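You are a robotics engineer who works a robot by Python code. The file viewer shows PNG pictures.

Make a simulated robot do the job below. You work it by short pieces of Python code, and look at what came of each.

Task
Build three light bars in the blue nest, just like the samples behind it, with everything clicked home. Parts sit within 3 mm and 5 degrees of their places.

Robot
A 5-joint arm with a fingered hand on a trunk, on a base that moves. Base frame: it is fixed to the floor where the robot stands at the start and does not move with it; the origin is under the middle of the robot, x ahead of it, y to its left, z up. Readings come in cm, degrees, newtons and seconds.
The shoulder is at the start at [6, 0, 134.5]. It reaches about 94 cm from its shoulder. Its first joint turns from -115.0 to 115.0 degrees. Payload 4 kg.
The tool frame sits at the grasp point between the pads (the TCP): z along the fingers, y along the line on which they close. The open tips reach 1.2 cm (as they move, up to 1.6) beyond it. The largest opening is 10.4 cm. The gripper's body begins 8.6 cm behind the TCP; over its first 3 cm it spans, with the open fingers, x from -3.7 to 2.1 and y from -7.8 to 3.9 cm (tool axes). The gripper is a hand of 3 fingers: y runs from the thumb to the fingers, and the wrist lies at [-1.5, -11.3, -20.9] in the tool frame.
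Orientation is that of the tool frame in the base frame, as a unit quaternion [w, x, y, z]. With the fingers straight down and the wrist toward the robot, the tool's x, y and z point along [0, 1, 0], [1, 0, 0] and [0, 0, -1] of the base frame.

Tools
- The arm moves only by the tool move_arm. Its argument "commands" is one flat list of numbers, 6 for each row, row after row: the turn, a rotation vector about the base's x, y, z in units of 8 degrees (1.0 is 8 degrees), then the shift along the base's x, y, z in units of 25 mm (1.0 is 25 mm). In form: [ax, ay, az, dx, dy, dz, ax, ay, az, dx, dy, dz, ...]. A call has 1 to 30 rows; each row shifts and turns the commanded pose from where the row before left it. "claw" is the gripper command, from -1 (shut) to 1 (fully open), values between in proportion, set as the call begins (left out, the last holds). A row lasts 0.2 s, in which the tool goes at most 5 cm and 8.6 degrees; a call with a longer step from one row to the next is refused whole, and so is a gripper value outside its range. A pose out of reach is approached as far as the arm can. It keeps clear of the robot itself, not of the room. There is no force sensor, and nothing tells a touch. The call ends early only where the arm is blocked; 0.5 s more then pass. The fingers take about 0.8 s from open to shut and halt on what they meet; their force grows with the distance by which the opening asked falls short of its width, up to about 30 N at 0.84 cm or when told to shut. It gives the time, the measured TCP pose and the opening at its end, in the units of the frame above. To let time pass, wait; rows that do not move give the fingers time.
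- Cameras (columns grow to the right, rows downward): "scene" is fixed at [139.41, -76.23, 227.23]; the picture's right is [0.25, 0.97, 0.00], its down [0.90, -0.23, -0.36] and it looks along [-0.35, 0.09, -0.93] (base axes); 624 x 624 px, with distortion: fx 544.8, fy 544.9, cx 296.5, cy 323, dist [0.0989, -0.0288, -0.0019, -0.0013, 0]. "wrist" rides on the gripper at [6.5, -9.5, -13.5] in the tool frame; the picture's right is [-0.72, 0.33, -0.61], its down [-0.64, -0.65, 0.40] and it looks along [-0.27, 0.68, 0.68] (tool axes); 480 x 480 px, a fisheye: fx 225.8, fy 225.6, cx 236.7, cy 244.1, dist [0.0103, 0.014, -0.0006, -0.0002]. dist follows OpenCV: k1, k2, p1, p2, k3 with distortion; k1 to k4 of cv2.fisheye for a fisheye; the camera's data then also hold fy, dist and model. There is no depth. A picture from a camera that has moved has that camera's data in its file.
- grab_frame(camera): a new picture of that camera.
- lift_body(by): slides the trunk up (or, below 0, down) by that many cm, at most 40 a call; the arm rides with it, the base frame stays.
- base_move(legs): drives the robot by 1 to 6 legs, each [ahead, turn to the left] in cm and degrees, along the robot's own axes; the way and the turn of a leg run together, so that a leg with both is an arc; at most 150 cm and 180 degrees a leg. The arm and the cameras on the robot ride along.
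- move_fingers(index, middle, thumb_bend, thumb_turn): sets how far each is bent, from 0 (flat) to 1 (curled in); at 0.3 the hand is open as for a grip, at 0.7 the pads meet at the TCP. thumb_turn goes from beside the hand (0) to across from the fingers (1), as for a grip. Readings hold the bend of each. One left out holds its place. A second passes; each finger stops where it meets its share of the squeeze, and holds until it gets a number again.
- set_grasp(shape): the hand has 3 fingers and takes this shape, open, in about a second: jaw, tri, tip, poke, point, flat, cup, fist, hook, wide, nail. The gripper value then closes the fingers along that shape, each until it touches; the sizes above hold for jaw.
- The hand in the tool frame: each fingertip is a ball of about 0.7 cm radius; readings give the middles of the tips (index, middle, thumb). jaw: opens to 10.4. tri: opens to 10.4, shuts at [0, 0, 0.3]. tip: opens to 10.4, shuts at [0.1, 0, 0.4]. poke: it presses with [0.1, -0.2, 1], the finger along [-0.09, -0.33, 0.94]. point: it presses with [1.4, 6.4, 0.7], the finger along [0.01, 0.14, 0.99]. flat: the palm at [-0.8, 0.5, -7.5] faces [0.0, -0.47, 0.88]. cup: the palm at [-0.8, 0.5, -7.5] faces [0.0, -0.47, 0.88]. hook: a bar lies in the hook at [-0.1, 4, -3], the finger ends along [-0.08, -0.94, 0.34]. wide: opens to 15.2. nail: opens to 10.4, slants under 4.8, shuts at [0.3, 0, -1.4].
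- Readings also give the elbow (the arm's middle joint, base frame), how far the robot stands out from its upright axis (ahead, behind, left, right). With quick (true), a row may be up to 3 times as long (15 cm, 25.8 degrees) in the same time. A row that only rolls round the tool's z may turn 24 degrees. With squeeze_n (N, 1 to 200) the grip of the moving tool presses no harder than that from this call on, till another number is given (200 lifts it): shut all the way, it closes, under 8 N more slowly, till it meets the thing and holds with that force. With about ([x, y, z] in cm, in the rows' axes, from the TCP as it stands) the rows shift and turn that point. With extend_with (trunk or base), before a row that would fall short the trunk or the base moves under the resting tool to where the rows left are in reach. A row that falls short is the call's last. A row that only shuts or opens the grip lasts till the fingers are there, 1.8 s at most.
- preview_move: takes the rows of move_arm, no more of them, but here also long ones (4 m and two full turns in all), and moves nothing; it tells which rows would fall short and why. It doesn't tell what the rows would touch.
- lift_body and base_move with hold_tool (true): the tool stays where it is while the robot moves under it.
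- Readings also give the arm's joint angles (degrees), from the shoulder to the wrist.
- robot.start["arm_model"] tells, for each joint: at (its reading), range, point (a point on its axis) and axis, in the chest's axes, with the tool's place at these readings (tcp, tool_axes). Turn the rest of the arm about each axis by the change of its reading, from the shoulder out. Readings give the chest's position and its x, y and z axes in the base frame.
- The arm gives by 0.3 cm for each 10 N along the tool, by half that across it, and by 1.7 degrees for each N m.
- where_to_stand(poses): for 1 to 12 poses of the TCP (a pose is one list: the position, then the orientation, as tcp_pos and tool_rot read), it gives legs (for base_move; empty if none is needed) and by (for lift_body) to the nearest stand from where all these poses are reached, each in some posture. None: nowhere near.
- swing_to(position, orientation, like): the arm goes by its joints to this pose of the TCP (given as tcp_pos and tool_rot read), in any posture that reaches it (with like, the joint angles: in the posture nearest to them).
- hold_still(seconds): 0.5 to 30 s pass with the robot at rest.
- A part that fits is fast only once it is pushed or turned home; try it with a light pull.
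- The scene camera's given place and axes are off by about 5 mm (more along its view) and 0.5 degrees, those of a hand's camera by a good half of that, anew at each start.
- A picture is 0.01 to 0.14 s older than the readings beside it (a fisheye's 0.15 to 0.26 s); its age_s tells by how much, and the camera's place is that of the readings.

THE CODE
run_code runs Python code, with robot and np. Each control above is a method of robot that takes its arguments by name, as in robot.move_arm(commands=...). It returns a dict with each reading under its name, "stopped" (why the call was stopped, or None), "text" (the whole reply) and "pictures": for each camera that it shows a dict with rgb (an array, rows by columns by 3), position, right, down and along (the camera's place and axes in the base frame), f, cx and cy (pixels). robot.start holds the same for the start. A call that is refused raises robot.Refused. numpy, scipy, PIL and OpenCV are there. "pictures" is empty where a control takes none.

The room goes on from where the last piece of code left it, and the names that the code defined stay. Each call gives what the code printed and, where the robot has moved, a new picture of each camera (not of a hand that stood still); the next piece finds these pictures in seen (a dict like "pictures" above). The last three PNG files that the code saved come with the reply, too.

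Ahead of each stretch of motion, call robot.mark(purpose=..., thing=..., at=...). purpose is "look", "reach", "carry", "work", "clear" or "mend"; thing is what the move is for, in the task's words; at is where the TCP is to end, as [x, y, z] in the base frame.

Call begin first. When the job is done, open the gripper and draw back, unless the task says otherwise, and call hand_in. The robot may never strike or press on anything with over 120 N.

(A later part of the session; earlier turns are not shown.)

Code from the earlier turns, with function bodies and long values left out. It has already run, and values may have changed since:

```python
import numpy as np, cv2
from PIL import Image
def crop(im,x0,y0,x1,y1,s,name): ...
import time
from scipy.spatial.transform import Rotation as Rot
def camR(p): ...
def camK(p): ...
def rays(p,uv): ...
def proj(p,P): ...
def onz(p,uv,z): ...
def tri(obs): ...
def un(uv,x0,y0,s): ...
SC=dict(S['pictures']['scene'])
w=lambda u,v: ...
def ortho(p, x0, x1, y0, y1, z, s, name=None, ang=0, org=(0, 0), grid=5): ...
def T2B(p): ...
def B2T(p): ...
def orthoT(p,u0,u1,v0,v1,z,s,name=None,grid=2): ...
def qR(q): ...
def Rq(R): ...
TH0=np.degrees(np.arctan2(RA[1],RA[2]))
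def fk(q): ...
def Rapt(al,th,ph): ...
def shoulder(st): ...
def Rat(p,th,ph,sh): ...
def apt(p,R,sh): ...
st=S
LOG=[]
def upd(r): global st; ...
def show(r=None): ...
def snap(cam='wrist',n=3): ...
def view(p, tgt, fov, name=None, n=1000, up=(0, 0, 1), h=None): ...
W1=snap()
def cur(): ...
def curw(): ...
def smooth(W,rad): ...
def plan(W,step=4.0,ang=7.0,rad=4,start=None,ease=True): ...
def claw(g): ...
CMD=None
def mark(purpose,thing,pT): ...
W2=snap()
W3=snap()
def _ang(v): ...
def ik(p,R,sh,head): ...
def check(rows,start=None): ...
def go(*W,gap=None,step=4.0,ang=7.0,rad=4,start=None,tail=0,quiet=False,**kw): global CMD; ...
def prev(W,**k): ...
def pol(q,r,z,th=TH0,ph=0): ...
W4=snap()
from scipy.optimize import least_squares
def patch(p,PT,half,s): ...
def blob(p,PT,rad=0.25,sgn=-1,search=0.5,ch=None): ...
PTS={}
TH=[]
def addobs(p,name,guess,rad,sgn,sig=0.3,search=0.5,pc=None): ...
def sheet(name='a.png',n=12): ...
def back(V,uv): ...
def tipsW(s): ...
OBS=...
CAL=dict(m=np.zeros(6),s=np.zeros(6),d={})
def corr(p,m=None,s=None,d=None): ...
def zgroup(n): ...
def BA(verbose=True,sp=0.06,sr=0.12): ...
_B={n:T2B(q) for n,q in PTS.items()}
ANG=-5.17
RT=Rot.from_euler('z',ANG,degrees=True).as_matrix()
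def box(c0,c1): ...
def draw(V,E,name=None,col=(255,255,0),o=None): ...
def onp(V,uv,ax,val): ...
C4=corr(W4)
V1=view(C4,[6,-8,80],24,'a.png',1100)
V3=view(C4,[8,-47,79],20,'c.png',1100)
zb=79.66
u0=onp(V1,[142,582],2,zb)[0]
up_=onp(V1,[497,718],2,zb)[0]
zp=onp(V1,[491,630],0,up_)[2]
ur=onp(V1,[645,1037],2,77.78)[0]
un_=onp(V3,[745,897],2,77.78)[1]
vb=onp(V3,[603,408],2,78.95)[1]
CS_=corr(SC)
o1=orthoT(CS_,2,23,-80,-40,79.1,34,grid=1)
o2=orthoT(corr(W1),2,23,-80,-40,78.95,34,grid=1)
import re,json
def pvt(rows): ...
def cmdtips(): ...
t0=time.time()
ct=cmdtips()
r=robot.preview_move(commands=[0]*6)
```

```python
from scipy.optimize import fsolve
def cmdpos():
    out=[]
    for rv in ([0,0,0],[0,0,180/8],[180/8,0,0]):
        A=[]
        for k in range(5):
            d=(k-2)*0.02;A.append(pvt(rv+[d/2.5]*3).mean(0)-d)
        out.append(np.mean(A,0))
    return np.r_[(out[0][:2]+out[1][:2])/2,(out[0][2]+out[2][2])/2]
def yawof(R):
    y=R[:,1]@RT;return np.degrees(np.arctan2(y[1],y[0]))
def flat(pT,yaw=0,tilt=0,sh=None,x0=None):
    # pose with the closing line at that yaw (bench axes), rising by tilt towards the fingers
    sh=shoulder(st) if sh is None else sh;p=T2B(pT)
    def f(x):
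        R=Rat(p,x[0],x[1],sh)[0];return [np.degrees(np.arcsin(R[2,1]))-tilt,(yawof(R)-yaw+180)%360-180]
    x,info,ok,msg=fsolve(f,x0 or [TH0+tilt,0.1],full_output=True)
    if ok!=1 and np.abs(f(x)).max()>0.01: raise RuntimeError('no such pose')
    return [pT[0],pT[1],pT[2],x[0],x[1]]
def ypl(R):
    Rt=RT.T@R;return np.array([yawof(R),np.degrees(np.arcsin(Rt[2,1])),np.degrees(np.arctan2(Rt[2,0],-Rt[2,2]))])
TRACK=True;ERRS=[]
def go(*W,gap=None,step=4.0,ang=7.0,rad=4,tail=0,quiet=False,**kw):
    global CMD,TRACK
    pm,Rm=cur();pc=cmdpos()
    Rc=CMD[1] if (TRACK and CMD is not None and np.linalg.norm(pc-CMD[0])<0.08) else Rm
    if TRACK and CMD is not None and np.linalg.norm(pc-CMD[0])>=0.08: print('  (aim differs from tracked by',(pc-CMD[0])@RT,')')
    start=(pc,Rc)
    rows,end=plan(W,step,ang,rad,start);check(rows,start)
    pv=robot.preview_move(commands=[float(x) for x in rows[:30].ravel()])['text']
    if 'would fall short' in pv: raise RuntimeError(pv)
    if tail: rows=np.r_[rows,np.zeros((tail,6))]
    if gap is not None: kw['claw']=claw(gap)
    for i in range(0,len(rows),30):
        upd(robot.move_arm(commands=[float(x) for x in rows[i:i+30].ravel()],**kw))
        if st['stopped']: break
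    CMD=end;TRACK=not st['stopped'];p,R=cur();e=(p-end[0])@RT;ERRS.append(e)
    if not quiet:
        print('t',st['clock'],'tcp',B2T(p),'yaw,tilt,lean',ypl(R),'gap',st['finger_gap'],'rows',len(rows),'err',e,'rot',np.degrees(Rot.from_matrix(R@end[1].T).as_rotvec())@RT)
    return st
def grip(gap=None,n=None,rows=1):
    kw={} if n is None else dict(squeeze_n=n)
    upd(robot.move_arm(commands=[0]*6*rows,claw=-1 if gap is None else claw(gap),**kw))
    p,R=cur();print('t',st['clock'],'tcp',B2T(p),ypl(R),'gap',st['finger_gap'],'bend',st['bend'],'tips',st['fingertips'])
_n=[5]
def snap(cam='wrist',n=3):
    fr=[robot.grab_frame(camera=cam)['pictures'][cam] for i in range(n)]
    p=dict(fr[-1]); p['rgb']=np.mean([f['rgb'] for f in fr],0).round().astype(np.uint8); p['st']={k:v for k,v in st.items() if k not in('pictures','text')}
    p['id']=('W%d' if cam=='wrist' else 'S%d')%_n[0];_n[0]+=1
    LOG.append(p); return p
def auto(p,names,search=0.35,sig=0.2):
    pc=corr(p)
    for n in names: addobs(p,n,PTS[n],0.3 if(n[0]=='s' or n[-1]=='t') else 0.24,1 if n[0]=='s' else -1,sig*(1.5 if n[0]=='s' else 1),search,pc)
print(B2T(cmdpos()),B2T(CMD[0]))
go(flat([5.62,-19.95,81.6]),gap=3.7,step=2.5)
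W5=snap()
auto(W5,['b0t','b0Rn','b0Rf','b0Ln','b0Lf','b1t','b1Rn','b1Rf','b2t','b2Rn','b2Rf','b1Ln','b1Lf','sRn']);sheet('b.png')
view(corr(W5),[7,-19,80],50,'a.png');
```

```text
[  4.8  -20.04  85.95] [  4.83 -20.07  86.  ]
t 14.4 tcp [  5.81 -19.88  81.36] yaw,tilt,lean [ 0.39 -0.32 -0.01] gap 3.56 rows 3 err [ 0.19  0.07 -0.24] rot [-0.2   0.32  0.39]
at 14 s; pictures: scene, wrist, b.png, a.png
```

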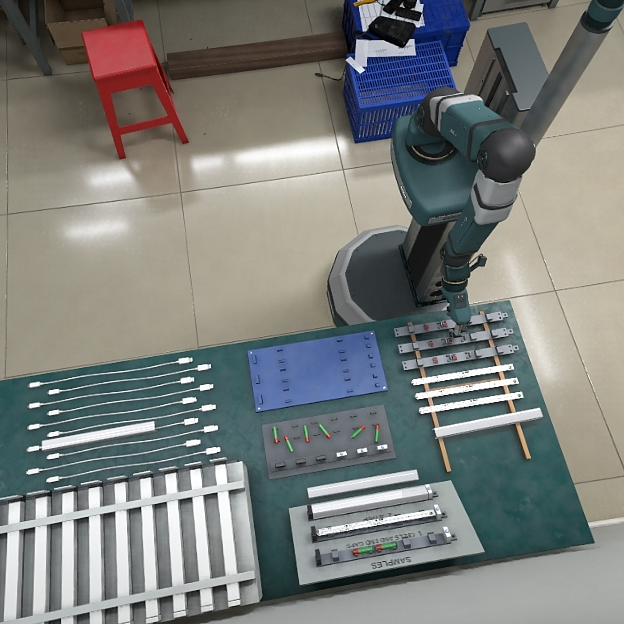

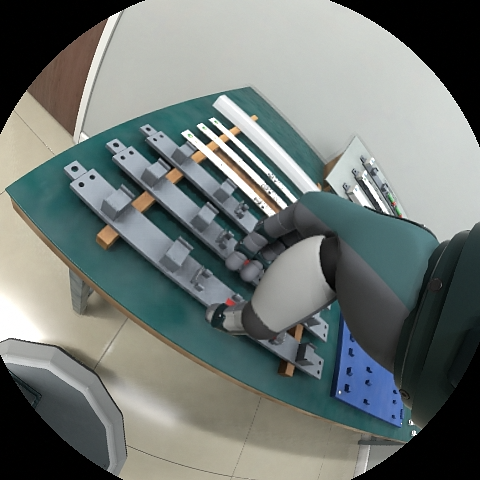

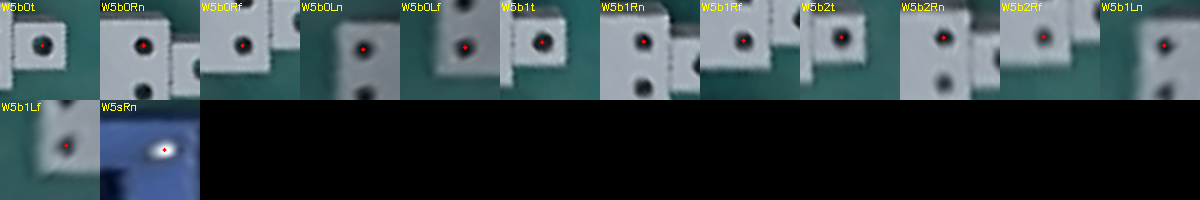

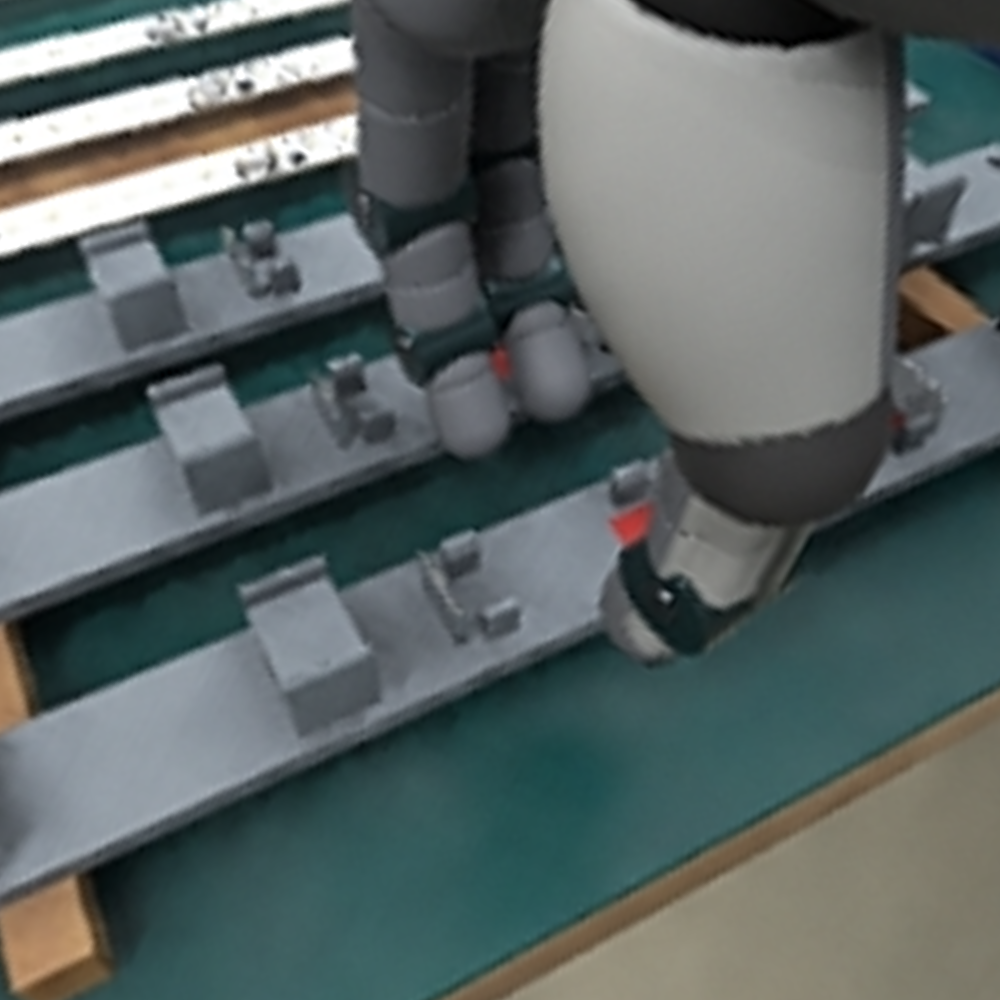

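```python
BA();print(st['text'])
for p in [W1,W2,W3,W4,W5]:
    s=p['st'];pf,Rf=fk(s['joint angles']);C=np.array(s['chest axes']).T
    print(p['id'],(np.array(s['chest position'])+C@pf-s['tcp_pos'])@RT,np.degrees(Rot.from_matrix(C@Rf@qR(s['tool_rot']).T).as_rotvec())@RT)
print(B2T(cmdpos()))
```

```text
cost 13.841938519302001 n 92
m [-0.05  0.14  0.16  0.17  0.   -0.19] [0.06 0.06 0.14 0.11 0.14 0.08]
s [ 0.26 -0.05  0.52 -0.09 -0.05  0.46] [0.45 0.44 0.58 0.17 0.17 0.12]
SC rms 0.11 max 0.38 None
W4 rms 0.07 max 0.19 [ 0.07  0.01 -0.1  -0.03  0.07  0.1 ]
W1 rms 0.12 max 0.32 [-0.02  0.01  0.01 -0.03  0.01 -0.02]
W2 rms 0.12 max 0.23 [ 0.02 -0.04  0.   -0.06 -0.02  0.04]
W3 rms 0.17 max 0.28 [-0.01  0.01 -0.03  0.03  0.03 -0.01]
W0 rms 0.32 max 0.65 [-0.    0.   -0.    0.02  0.02 -0.02]
W5 rms 0.04 max 0.14 [-0.05  0.01  0.18  0.05 -0.05 -0.06]
b0Lf [  6.23 -35.36  79.55] [0.12 0.14 0.15]
b0Ln [  5.02 -35.36  79.55] [0.12 0.13 0.15]
b0Rf [ 6.22 -5.46 79.55] [0.14 0.09 0.15]
b0Rn [ 5.02 -5.46 79.55] [0.14 0.09 0.15]
b0t [ 5.62 -3.85 79.55] [0.14 0.09 0.16]
b1Lf [ 11.25 -35.33  79.55] [0.14 0.14 0.15]
b1Ln [ 10.02 -35.34  79.55] [0.13 0.14 0.15]
b1Rf [11.23 -5.46 79.55] [0.15 0.1  0.15]
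b1Rn [10.03 -5.45 79.55] [0.15 0.09 0.15]
b1t [10.63 -3.85 79.55] [0.16 0.1  0.16]
b2Lf [ 16.25 -35.36  79.55] [0.17 0.16 0.15]
b2Ln [ 15.03 -35.35  79.55] [0.17 0.16 0.15]
b2Rf [16.23 -5.45 79.55] [0.17 0.1  0.15]
b2Rn [15.03 -5.45 79.55] [0.17 0.1  0.15]
b2t [15.62 -3.84 79.54] [0.18 0.11 0.16]
cF [66.77 -0.28 77.68] [0.37 0.22 0.21]
cN [ 0.63 -0.33 77.68] [0.14 0.14 0.21]
sLf [ 20.79 -77.51  78.91] [0.19 0.29 0.15]
sLn [  4.55 -77.5   78.91] [0.14 0.28 0.15]
sRf [ 20.76 -42.42  78.91] [0.18 0.17 0.15]
sRn [  4.46 -42.4   78.91] [0.11 0.15 0.15]
clock: 14.4
tcp_pos: [96.05, -19.67, 81.36]
tool_rot: [-0.002, 0.736, 0.677, -0.002]
finger_gap: 3.56
shape: jaw
bend: [0.56, 0.56, 0.57, 1.0]
fingertips: [[0.68, 2.48, 0.35], [-1.13, 2.56, 0.44], [0.02, -2.57, 0.22]]
joint angles: [-89.1, 48.8, 0.0, 134.7, 0.0, -40.4, 0.1]
elbow: [82.81, -20.23, 137.86]
joints allow a turn about the tool's z of: [0.0, 0.0]
trunk travel left (down, up): [-69.8, 29.2]
robot x, y, heading: [55.36, -11.71, -93.9]
stands out: [28.6, 28.6, 47.1, 32.6]
chest position: [55.52, -11.74, 118.47]
chest axes: [[-0.0675, -0.9977, 0.0], [0.9977, -0.0675, -0.0003], [0.0003, 0.0, 1.0]]
W1 [ 0.13  0.05 -0.07] [ 0.04 -0.07  0.11]
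W2 [-0.04 -0.03  0.02] [ 0.06 -0.02  0.01]
W3 [0.   0.   0.05] [0.13 0.04 0.01]
W4 [ 0.08 -0.03  0.09] [-0.08  0.07 -0.09]
W5 [-0.1   0.04  0.09] [ 0.07 -0.22 -0.07]
[  5.62 -19.95  81.59]
at 14 s; pictures: scene, wrist
```

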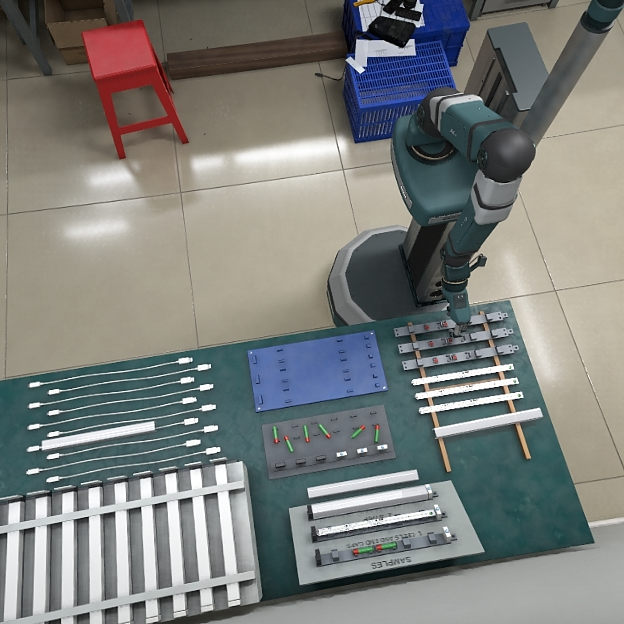

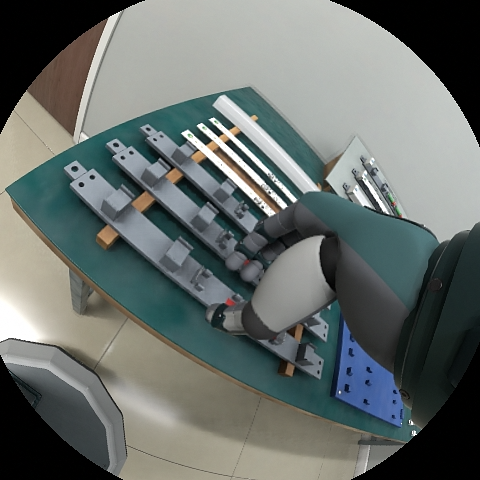

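```python
go(flat([5.54,-19.95,79.78]),step=1.0)
W6=snap()
grip(n=15)
W7=snap()
mark('carry','first light bar base',[18.4,-60,79.5])
go(flat([5.54,-19.95,81.0]),flat([7,-19.95,84.5]),step=1.5,rad=1)
print(st['finger_gap'],st['bend'],st['fingertips'])
W8=snap()
a=view(corr(W6),[6,-19.5,79.5],28,n=600)['rgb'];b=view(corr(W7),[6,-19.5,79.5],28,n=600)['rgb']
Image.fromarray(np.hstack([a,b])).save('a.png')
```

```text
t 15.4 tcp [  5.68 -20.02  80.35] yaw,tilt,lean [ 0.55  1.22 -0.19] gap 3.58 rows 3 err [ 0.14 -0.07  0.57] rot [-0.36 -1.23  0.55]
t 16.7 tcp [  5.62 -19.98  79.86] [ 0.39 -0.08  0.08] gap 1.82 bend [0.62, 0.62, 0.63, 1.0] tips [[0.7, 1.72, 0.45], [-1.07, 1.78, 0.4], [-0.02, -1.88, 0.31]]
t 18.1 tcp [  7.01 -20.03  84.41] yaw,tilt,lean [ 0.39 -0.08 -0.08] gap 1.77 rows 5 err [ 0.01 -0.08 -0.09] rot [-0.18  0.08  0.39]
1.77 [0.62, 0.62, 0.63, 1.0] [[0.7, 1.72, 0.45], [-1.07, 1.78, 0.4], [-0.17, -1.76, 0.31]]
at 18 s; pictures: scene, wrist, a.png
```

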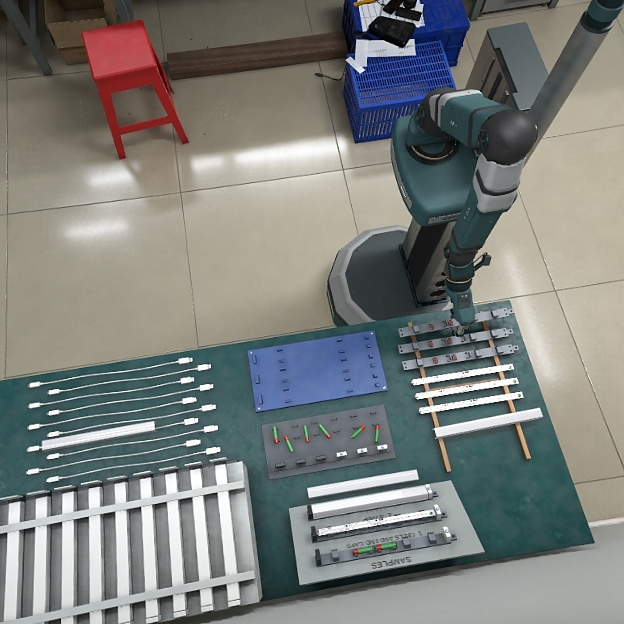

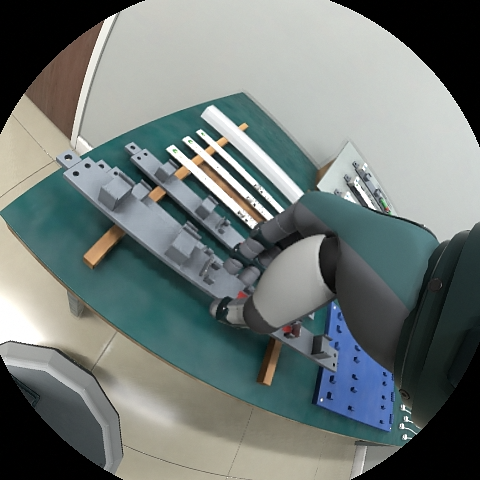

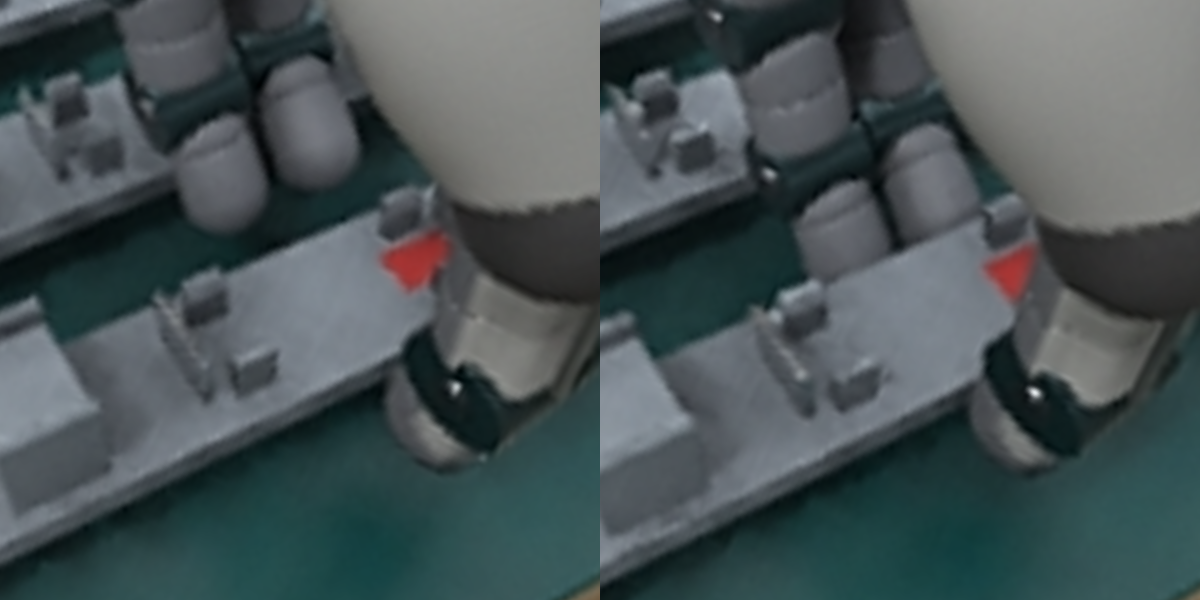

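```python
C8=corr(W8)
orthoT(C8,2,19,-40,0,84.6,33,'a.png',grid=1);
a=orthoT(corr(W6),2,19,-38,-2,79.55,30,grid=1);b=orthoT(corr(W7),2,19,-38,-2,79.55,30,grid=1)
Image.fromarray(np.vstack([a,b])).save('b.png')
view(C8,[7,-20,84.5],50,'c.png');
```

```text
at 18 s; pictures: a.png, b.png, c.png
```

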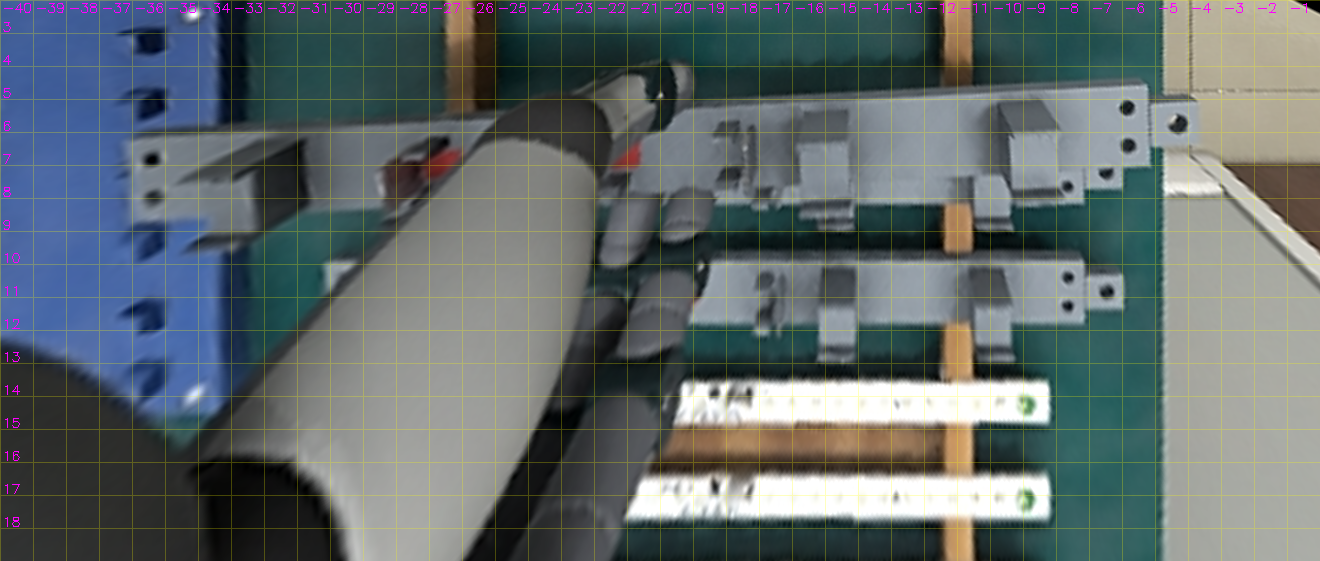

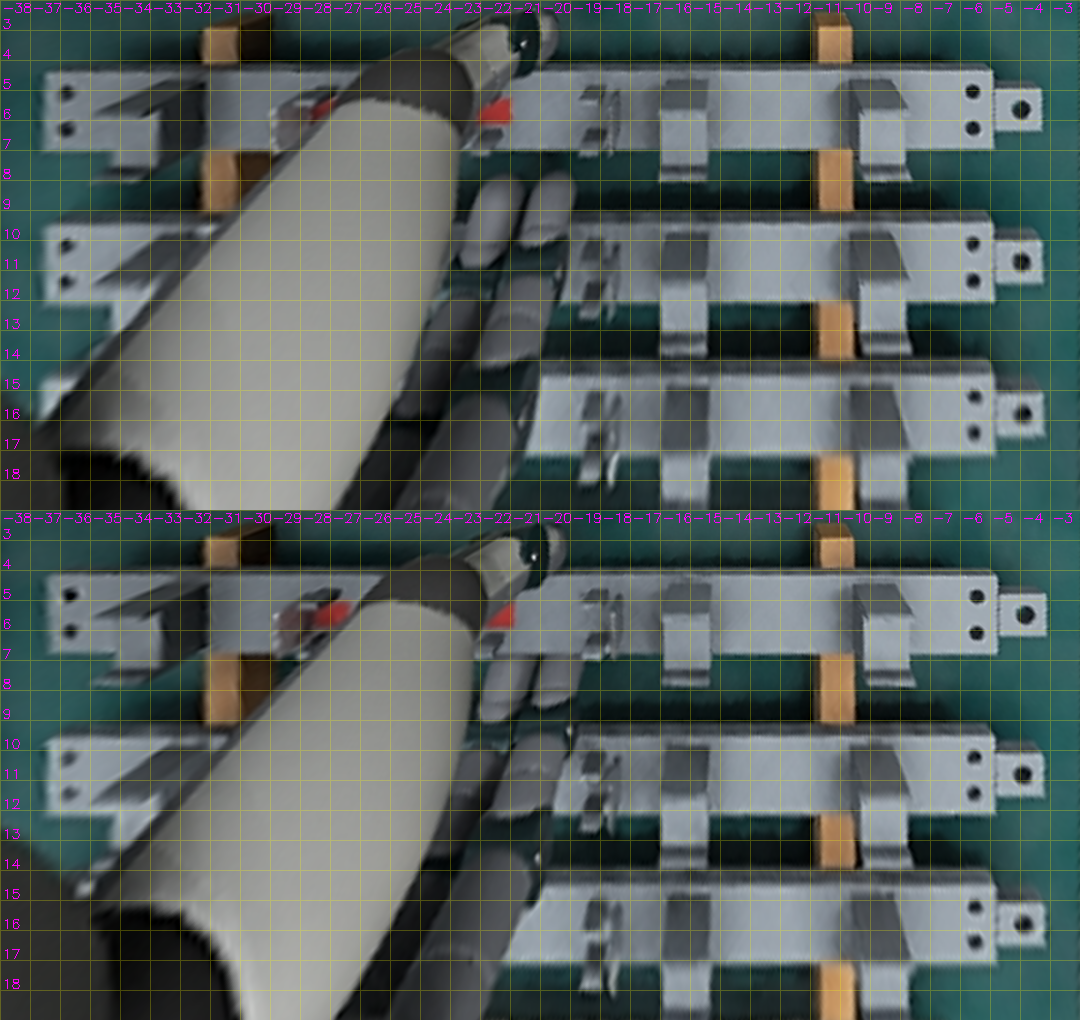

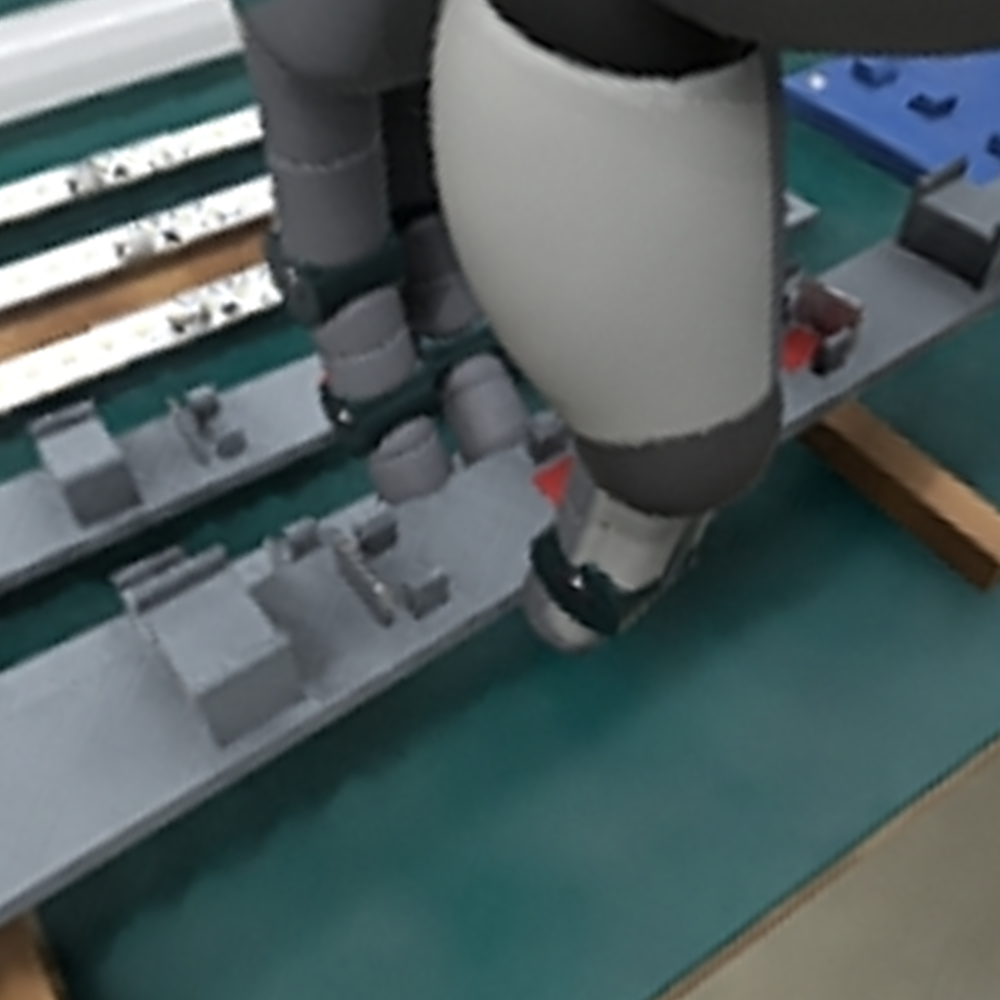

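```python
ZB=79.55
def addat(p,z,D,sig=0.2,search=0.3):
    pc=corr(p)
    for n,uv in D.items(): addobs(p,n,list(uv)+[z],0.3 if(n[0]=='s' or n[-1]=='t') else 0.24,1 if n[0]=='s' else -1,sig*(1.5 if n[0]=='s' else 1),search,pc)
addat(W6,ZB,dict(b0t=[5.65,-3.95],b0Rn=[5.05,-5.6],b0Rf=[6.27,-5.6],b0Ln=[5.1,-35.8],b0Lf=[6.3,-35.8],b1t=[10.7,-3.95],b1Rn=[10.1,-5.55],b1Rf=[11.35,-5.55],b1Ln=[10.2,-35.8],b1Lf=[11.4,-35.8],b2t=[15.8,-3.9],b2Rn=[15.2,-5.55],b2Rf=[16.4,-5.55]))
addat(W7,ZB,dict(b1t=[10.8,-3.9],b1Rn=[10.2,-5.55],b1Rf=[11.4,-5.55],b1Ln=[10.3,-35.7],b1Lf=[11.4,-35.7],b2t=[15.8,-3.9],b2Rn=[15.2,-5.55],b2Rf=[16.4,-5.55]))
auto(W6,['sRn'],0.7);auto(W7,['sRn'],0.7)
auto(W8,['b1t','b1Rf','b2t','b2Rn','b2Rf','sRn','sRf','sLn'],0.5)
sheet('b.png');BA(False,sp=0.12)
BM=dict(t=[0,16.56,0],Rn=[-0.6,14.95,0],Rf=[0.6,14.95,0],Ln=[-0.6,-14.95,0],Lf=[0.6,-14.95,0])  # about the middle of the top face
def fitheld(p,z,D,x0=None):
    pc=corr(p);uv=[]
    for n,g in D.items():
        a,Q,o=blob(pc,list(g)+[z],0.3 if n=='t' else 0.24,-1,0.3);uv.append(a);TH.append(o)
    M=np.array([BM[n] for n in D]);uv=np.array(uv);g=np.array(list(D.values()))
    def res(x): return np.r_[((proj(pc,T2B(M@Rot.from_rotvec(np.radians(x[3:])).as_matrix().T+x[:3]))-uv)/0.12).ravel(),x[4]/6]
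    s=least_squares(res,np.r_[(g-M[:,:2]).mean(0),z,0,0,0]);sd=np.sqrt(np.diag(np.linalg.inv(s.jac.T@s.jac)))
    print('held',s.x,'sd',sd,'cost',round(s.cost,2));return s.x
def truetcp(p):
    d=CAL['d'].get(p['id'],np.zeros(6));s=p['st']
    return B2T(s['tcp_pos'])+d[:3],Rot.from_rotvec(np.radians(d[3:])).as_matrix()@RT.T@qR(s['tool_rot'])
for p in (W5,W6,W7,W8): print(p['id'],truetcp(p)[0])
x=fitheld(W8,84.6,dict(t=[5.7,-4.3],Rn=[5.2,-5.85],Rf=[6.4,-5.8],Ln=[6.8,-35.4],Lf=[7.95,-35.35]))
x7=fitheld(W7,79.55,dict(t=[5.5,-3.85],Rn=[4.9,-5.45],Rf=[6.1,-5.45],Ln=[4.85,-35.65],Lf=[6.05,-35.65]))
sheet('a.png')
```

```text
cost 40.20429860340481 n 154
m [-0.06  0.1   0.31  0.03  0.02 -0.17] [0.06 0.06 0.16 0.11 0.14 0.09]
s [ 0.12 -0.06  0.73 -0.09 -0.    0.59] [0.44 0.44 0.64 0.17 0.17 0.13]
SC rms 0.11 max 0.27 None
W4 rms 0.13 max 0.48 [ 0.09 -0.05 -0.02 -0.06  0.05  0.08]
W1 rms 0.11 max 0.30 [-0.04  0.    0.04 -0.02 -0.02 -0.04]
W2 rms 0.11 max 0.18 [ 0.03 -0.08  0.02 -0.03 -0.02  0.04]
W3 rms 0.13 max 0.25 [-0.    0.   -0.02  0.03 -0.01 -0.03]
W0 rms 0.35 max 0.73 [ 0.    0.01  0.02 -0.   -0.01 -0.02]
W5 rms 0.09 max 0.21 [-0.03 -0.06  0.28  0.05 -0.04 -0.07]
W6 rms 0.06 max 0.16 [ 0.06  0.13 -0.05  0.01  0.14 -0.09]
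W7 rms 0.13 max 0.38 [-0.05  0.05 -0.02  0.08 -0.05  0.02]
W8 rms 0.44 max 1.31 [-0.06  0.   -0.19 -0.1  -0.03  0.16]
W5 [  5.78 -19.94  81.64]
W6 [  5.74 -19.89  80.3 ]
W7 [  5.58 -19.94  79.84]
W8 [  6.96 -20.03  84.22]
held [  6.8  -20.57  84.09  -0.83   1.14   2.62] sd [0.01 0.04 0.02 0.18 0.69 0.13] cost 4.17
held [  5.4  -20.47  79.57   0.02   0.25  -0.19] sd [0.02 0.05 0.02 0.19 0.69 0.13] cost 0.91
at 18 s; pictures: b.png, a.png
```

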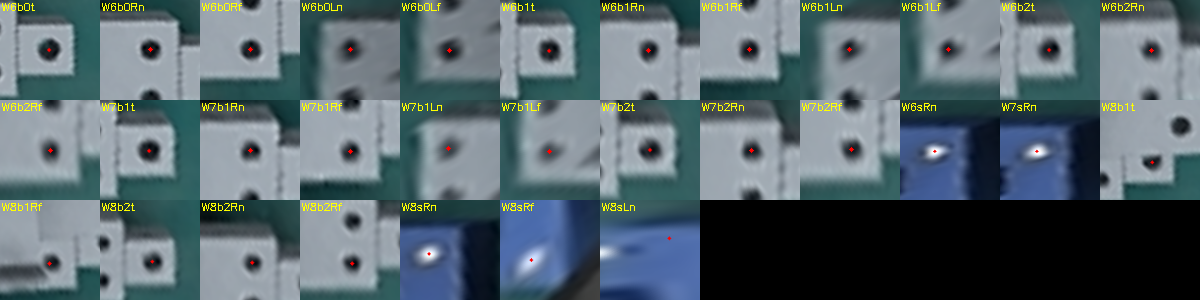

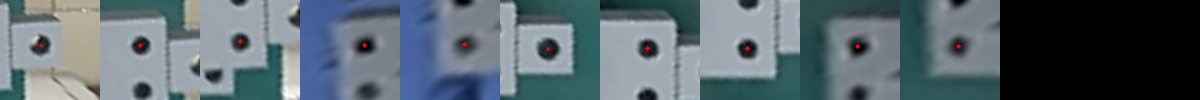

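```python
def rm(p,*names): OBS[:]=[o for o in OBS if not(o[0] is p and o[1] in names)]
rm(W8,'sLn','b1t','b1Rf')
BA(True,sp=0.12)
for p in (W4,W5,W6,W7,W8): print(p['id'],truetcp(p)[0])
x=fitheld(W8,84.6,dict(t=[5.7,-4.3],Rn=[5.2,-5.85],Rf=[6.4,-5.8],Ln=[6.8,-35.4],Lf=[7.95,-35.35]));TH.clear()
def inhand(p,x):
    t,R=truetcp(p);return R.T@(x[:3]-t),R.T@Rot.from_rotvec(np.radians(x[3:])).as_matrix()
hp,hR=inhand(W8,x);print(hp,hR)
print(st['fingertips'],st['finger_gap'])
```

```text
cost 21.59320088507457 n 148
m [-0.07  0.13  0.25  0.15  0.04 -0.13] [0.06 0.06 0.16 0.11 0.14 0.09]
s [ 0.2  -0.07  0.56 -0.09 -0.04  0.52] [0.45 0.44 0.63 0.17 0.17 0.13]
SC rms 0.11 max 0.36 None
W4 rms 0.09 max 0.27 [ 0.08 -0.05 -0.   -0.06  0.05  0.1 ]
W1 rms 0.11 max 0.29 [-0.05  0.01  0.02 -0.04 -0.   -0.02]
W2 rms 0.10 max 0.18 [ 0.03 -0.08  0.01 -0.05  0.01  0.06]
W3 rms 0.12 max 0.22 [ 0.01 -0.01 -0.03  0.02  0.   -0.03]
W0 rms 0.34 max 0.65 [ 0.   -0.01  0.03 -0.01 -0.02 -0.04]
W5 rms 0.07 max 0.20 [-0.04 -0.06  0.3   0.05 -0.06 -0.06]
W6 rms 0.06 max 0.14 [ 0.06  0.14 -0.04  0.    0.13 -0.08]
W7 rms 0.15 max 0.39 [-0.05  0.05 -0.01  0.07 -0.07  0.03]
W8 rms 0.07 max 0.15 [-0.02  0.02 -0.23 -0.01 -0.01  0.04]
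b0Lf [  6.26 -35.41  79.62] [0.13 0.15 0.16]
b0Ln [  5.05 -35.41  79.62] [0.13 0.15 0.16]
b0Rf [ 6.29 -5.56 79.62] [0.15 0.1  0.16]
b0Rn [ 5.09 -5.56 79.62] [0.15 0.1  0.16]
b0t [ 5.69 -3.95 79.62] [0.16 0.1  0.17]
b1Lf [ 11.27 -35.42  79.62] [0.15 0.15 0.16]
b1Ln [ 10.07 -35.41  79.62] [0.14 0.15 0.16]
b1Rf [11.3  -5.56 79.62] [0.17 0.11 0.16]
b1Rn [10.1  -5.56 79.62] [0.16 0.1  0.16]
b1t [10.7  -3.96 79.62] [0.17 0.11 0.17]
b2Lf [ 16.27 -35.45  79.62] [0.18 0.17 0.16]
b2Ln [ 15.05 -35.43  79.62] [0.18 0.17 0.16]
b2Rf [16.28 -5.55 79.62] [0.18 0.11 0.16]
b2Rn [15.09 -5.55 79.62] [0.18 0.11 0.16]
b2t [15.68 -3.94 79.62] [0.19 0.11 0.17]
cF [66.81 -0.46 77.75] [0.4  0.22 0.22]
cN [ 0.71 -0.43 77.75] [0.15 0.14 0.22]
sLf [ 20.75 -77.56  78.96] [0.2  0.31 0.16]
sLn [  4.53 -77.53  78.96] [0.15 0.3  0.16]
sRf [ 20.74 -42.53  78.96] [0.18 0.18 0.16]
sRn [  4.48 -42.49  78.96] [0.13 0.16 0.16]
W4 [  4.92 -19.95  85.83]
W5 [  5.77 -19.94  81.66]
W6 [  5.73 -19.88  80.31]
W7 [  5.57 -19.93  79.85]
W8 [  6.99 -20.01  84.18]
held [  6.8  -20.53  84.08  -0.69   1.05   2.53] sd [0.01 0.04 0.02 0.18 0.69 0.13] cost 4.23
[-0.52 -0.2   0.1 ] [[ 0.04  1.    0.01]
 [ 1.   -0.04  0.02]
 [ 0.02  0.01 -1.  ]]
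[[0.7, 1.72, 0.45], [-1.07, 1.78, 0.4], [-0.17, -1.76, 0.31]] 1.77
at 18 s; pictures: none, as the robot has not moved
```

```python
def tipview(p,fov=26,n=700,extra=None):
    pc=corr(p);t,R=truetcp(p);V=view(pc,t+R@[0,-0.3,0.3],fov,n=n);o=V['rgb'].copy()
    for f in p['st']['fingertips']:
        q=T2B(t+R@f);c=proj(V,q);cv2.circle(o,tuple(int(x) for x in c),int(0.7/np.linalg.norm(q-V['position'])*V['f']),(255,255,0),1)
    if extra is not None: draw(V,extra,col=(255,0,255),o=o)
    return o
def posed(E,x): return np.array(E)@Rot.from_rotvec(np.radians(x[3:])).as_matrix().T+x[:3]
Image.fromarray(np.hstack([tipview(W5),tipview(W8,extra=posed(box([-1.3,-15.58,-0.4],[1.3,15.58,0]),x))])).save('a.png')
```

```text
at 18 s; pictures: a.png
```

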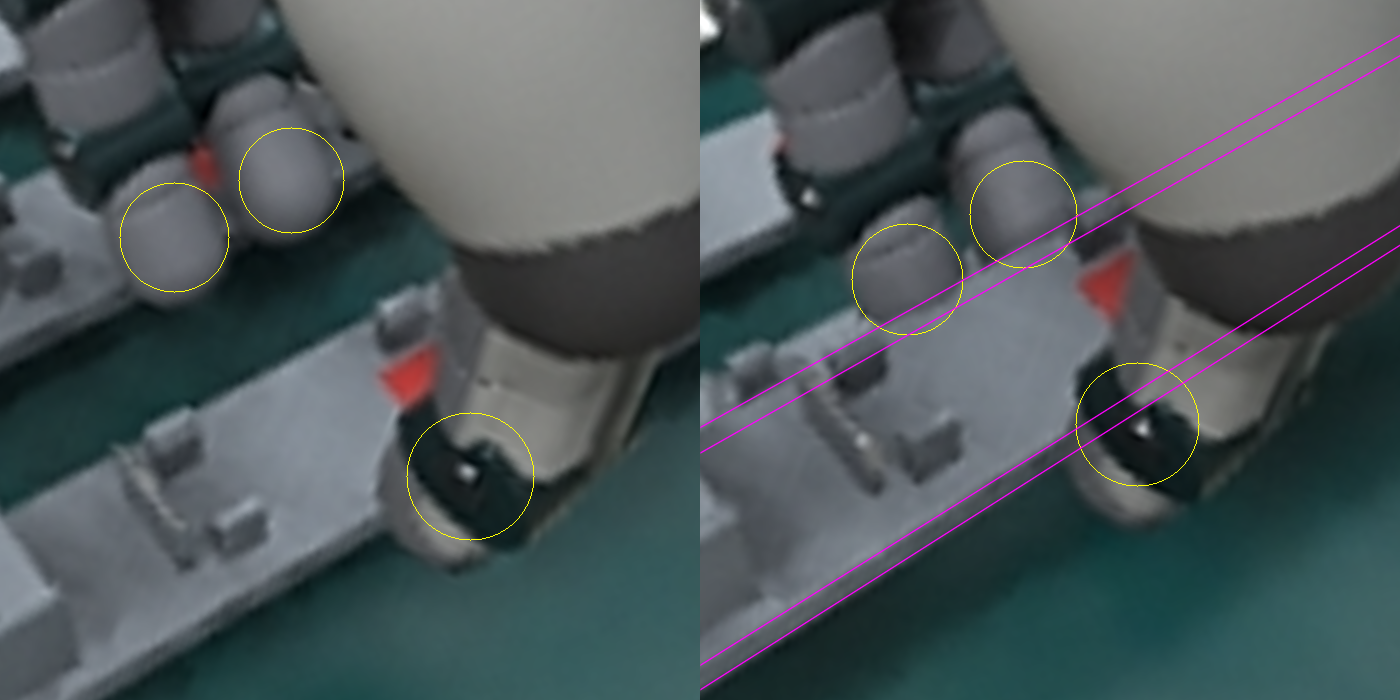

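```python
def drive(*legs):
    global TRACK
    upd(robot.base_move(legs=[[float(a),float(b)] for a,b in legs]));TRACK=False;show()
def solvepose(pT,Rdes,sh=None,wt=(1,1,1)):
    # nearest pose of the five-joint arm to a wanted orientation (bench axes); wt weighs errors about u, v, z
    sh=shoulder(st) if sh is None else sh;p=T2B(pT);a=apt(p,RT@Rdes,sh)
    def f(x): return np.degrees(Rot.from_matrix(RT.T@Rat(p,x[0],x[1],sh)[0]@Rdes.T).as_rotvec())*wt
    s=least_squares(f,a[1:3]);return [pT[0],pT[1],pT[2],s.x[0],s.x[1]],s.fun/np.array(wt)
drive([38,0])
SL=[6.8,12.62,18.45];VS=-60.58;ZN=78.88
Rd=hR.T;tgt=np.array([SL[2],VS,81.6])-Rd@hp
wq,e=solvepose(tgt,Rd,wt=(1,1,3));print(wq,e)
go([14,wq[1],84.2,wq[3],wq[4]],wq,step=3)
W9=snap();print(st['fingertips'])
orthoT(corr(W9),2,24,-80,-40,78.9,33,'a.png',grid=1);orthoT(corr(W9),12,24,-80,-40,81.6,33,'b.png',grid=1);
```

```text
t 20.6 tcpT [  7.77 -57.7   84.46] al,th,ph,off [ 0.21 36.92  0.19  0.04] gap 1.8 shT [-34.29 -59.37 118.61] head -88.53 q [-88.9, 43.1, 0.0, 135.1, 0.0, -35.1, -0.1]
[np.float64(18.664179342912732), np.float64(-60.06663062488556), np.float64(81.70719668403862), np.float64(37.96686580125703), np.float64(0.2539689894871687)] [-0.77  0.04 -0.06]
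t 22.0 tcp [ 18.66 -60.09  81.66] yaw,tilt,lean [-2.21  0.82 -0.11] gap 1.8 rows 5 err [-0.   -0.03 -0.05] rot [ 0.05  0.14 -0.05]
[[0.7, 1.72, 0.45], [-1.07, 1.81, 0.38], [0.02, -1.81, 0.3]]
at 22 s; pictures: scene, wrist, a.png, b.png
```

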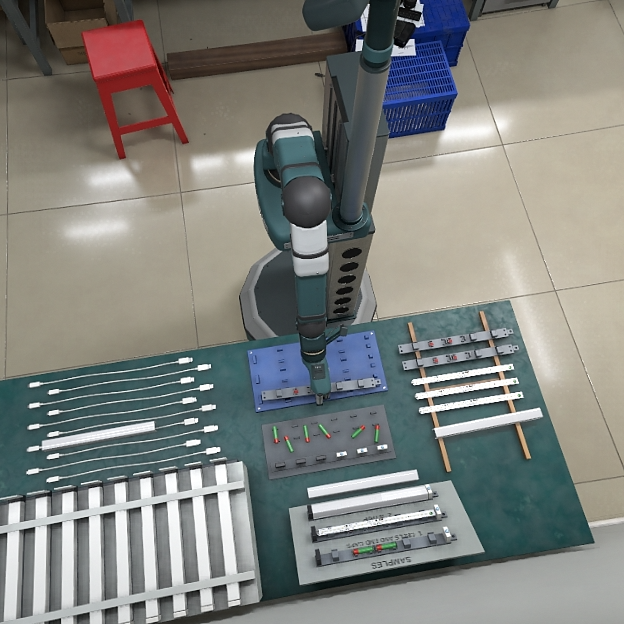

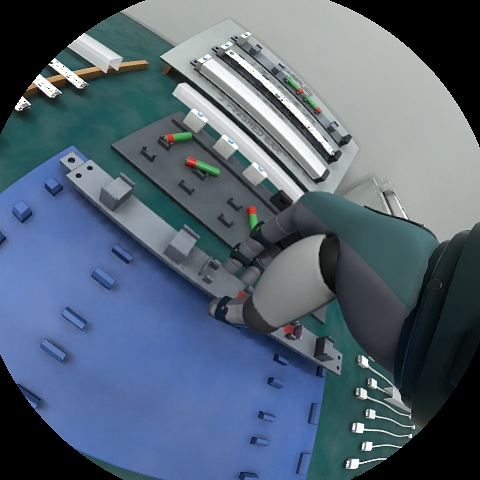

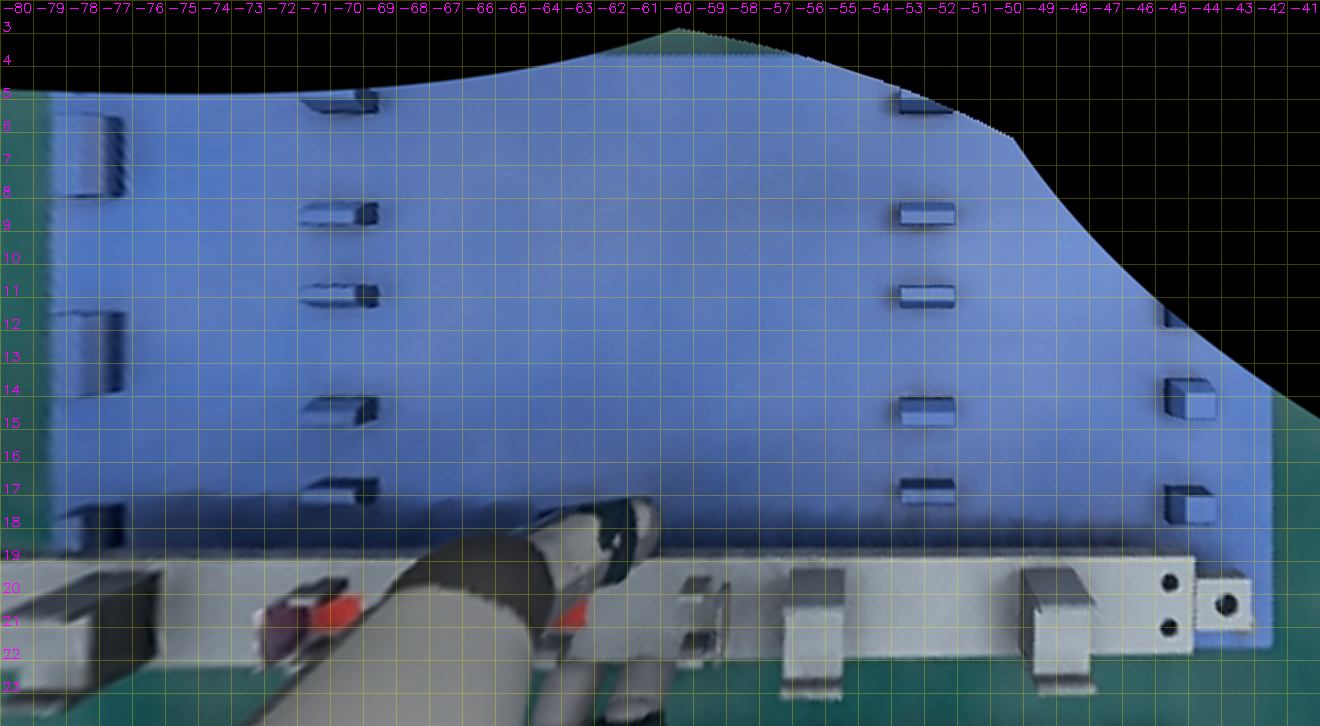

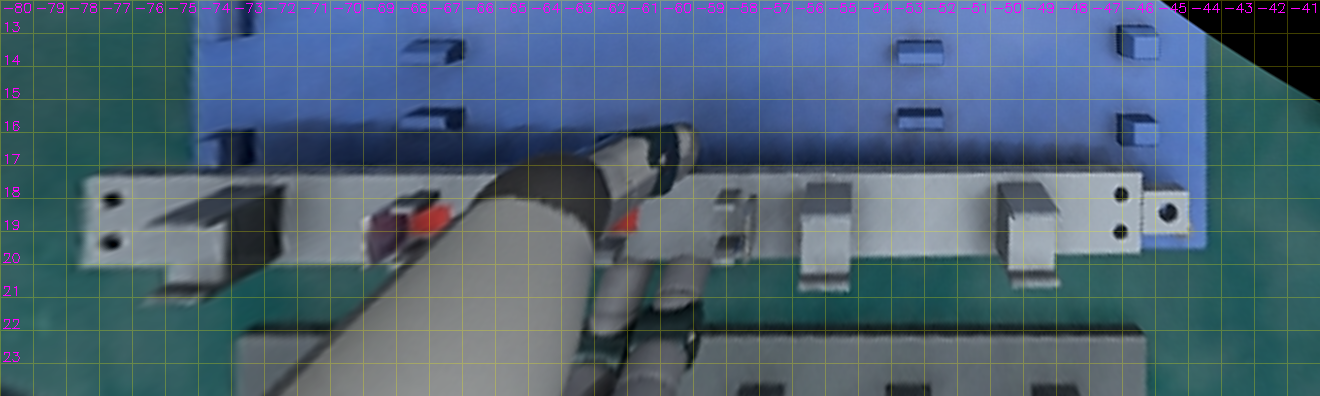

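```python
x=fitheld(W9,81.6,dict(t=[18.42,-44.6],Rn=[17.88,-46.05],Rf=[19.0,-46.05],Ln=[18.05,-76.6],Lf=[19.35,-76.6]));TH.clear()
hp,hR=inhand(W9,x);print(hp,hR)
C9=corr(W9)
view(C9,[54,-55,84],50,'a.png',1300,h=800);view(C9,[33,-55,79],45,'b.png',1300,h=900);view(C9,[30,-28,79],35,'c.png',900)
```

```text
held [ 18.65 -60.45  81.47  -3.19  -0.72  -1.75] sd [0.02 0.05 0.02 0.21 0.7  0.14] cost 1.6
[-0.35  0.    0.19] [[ 0.01  1.    0.05]
 [ 1.   -0.01  0.  ]
 [ 0.    0.05 -1.  ]]
at 22 s; pictures: a.png, b.png, c.png
```

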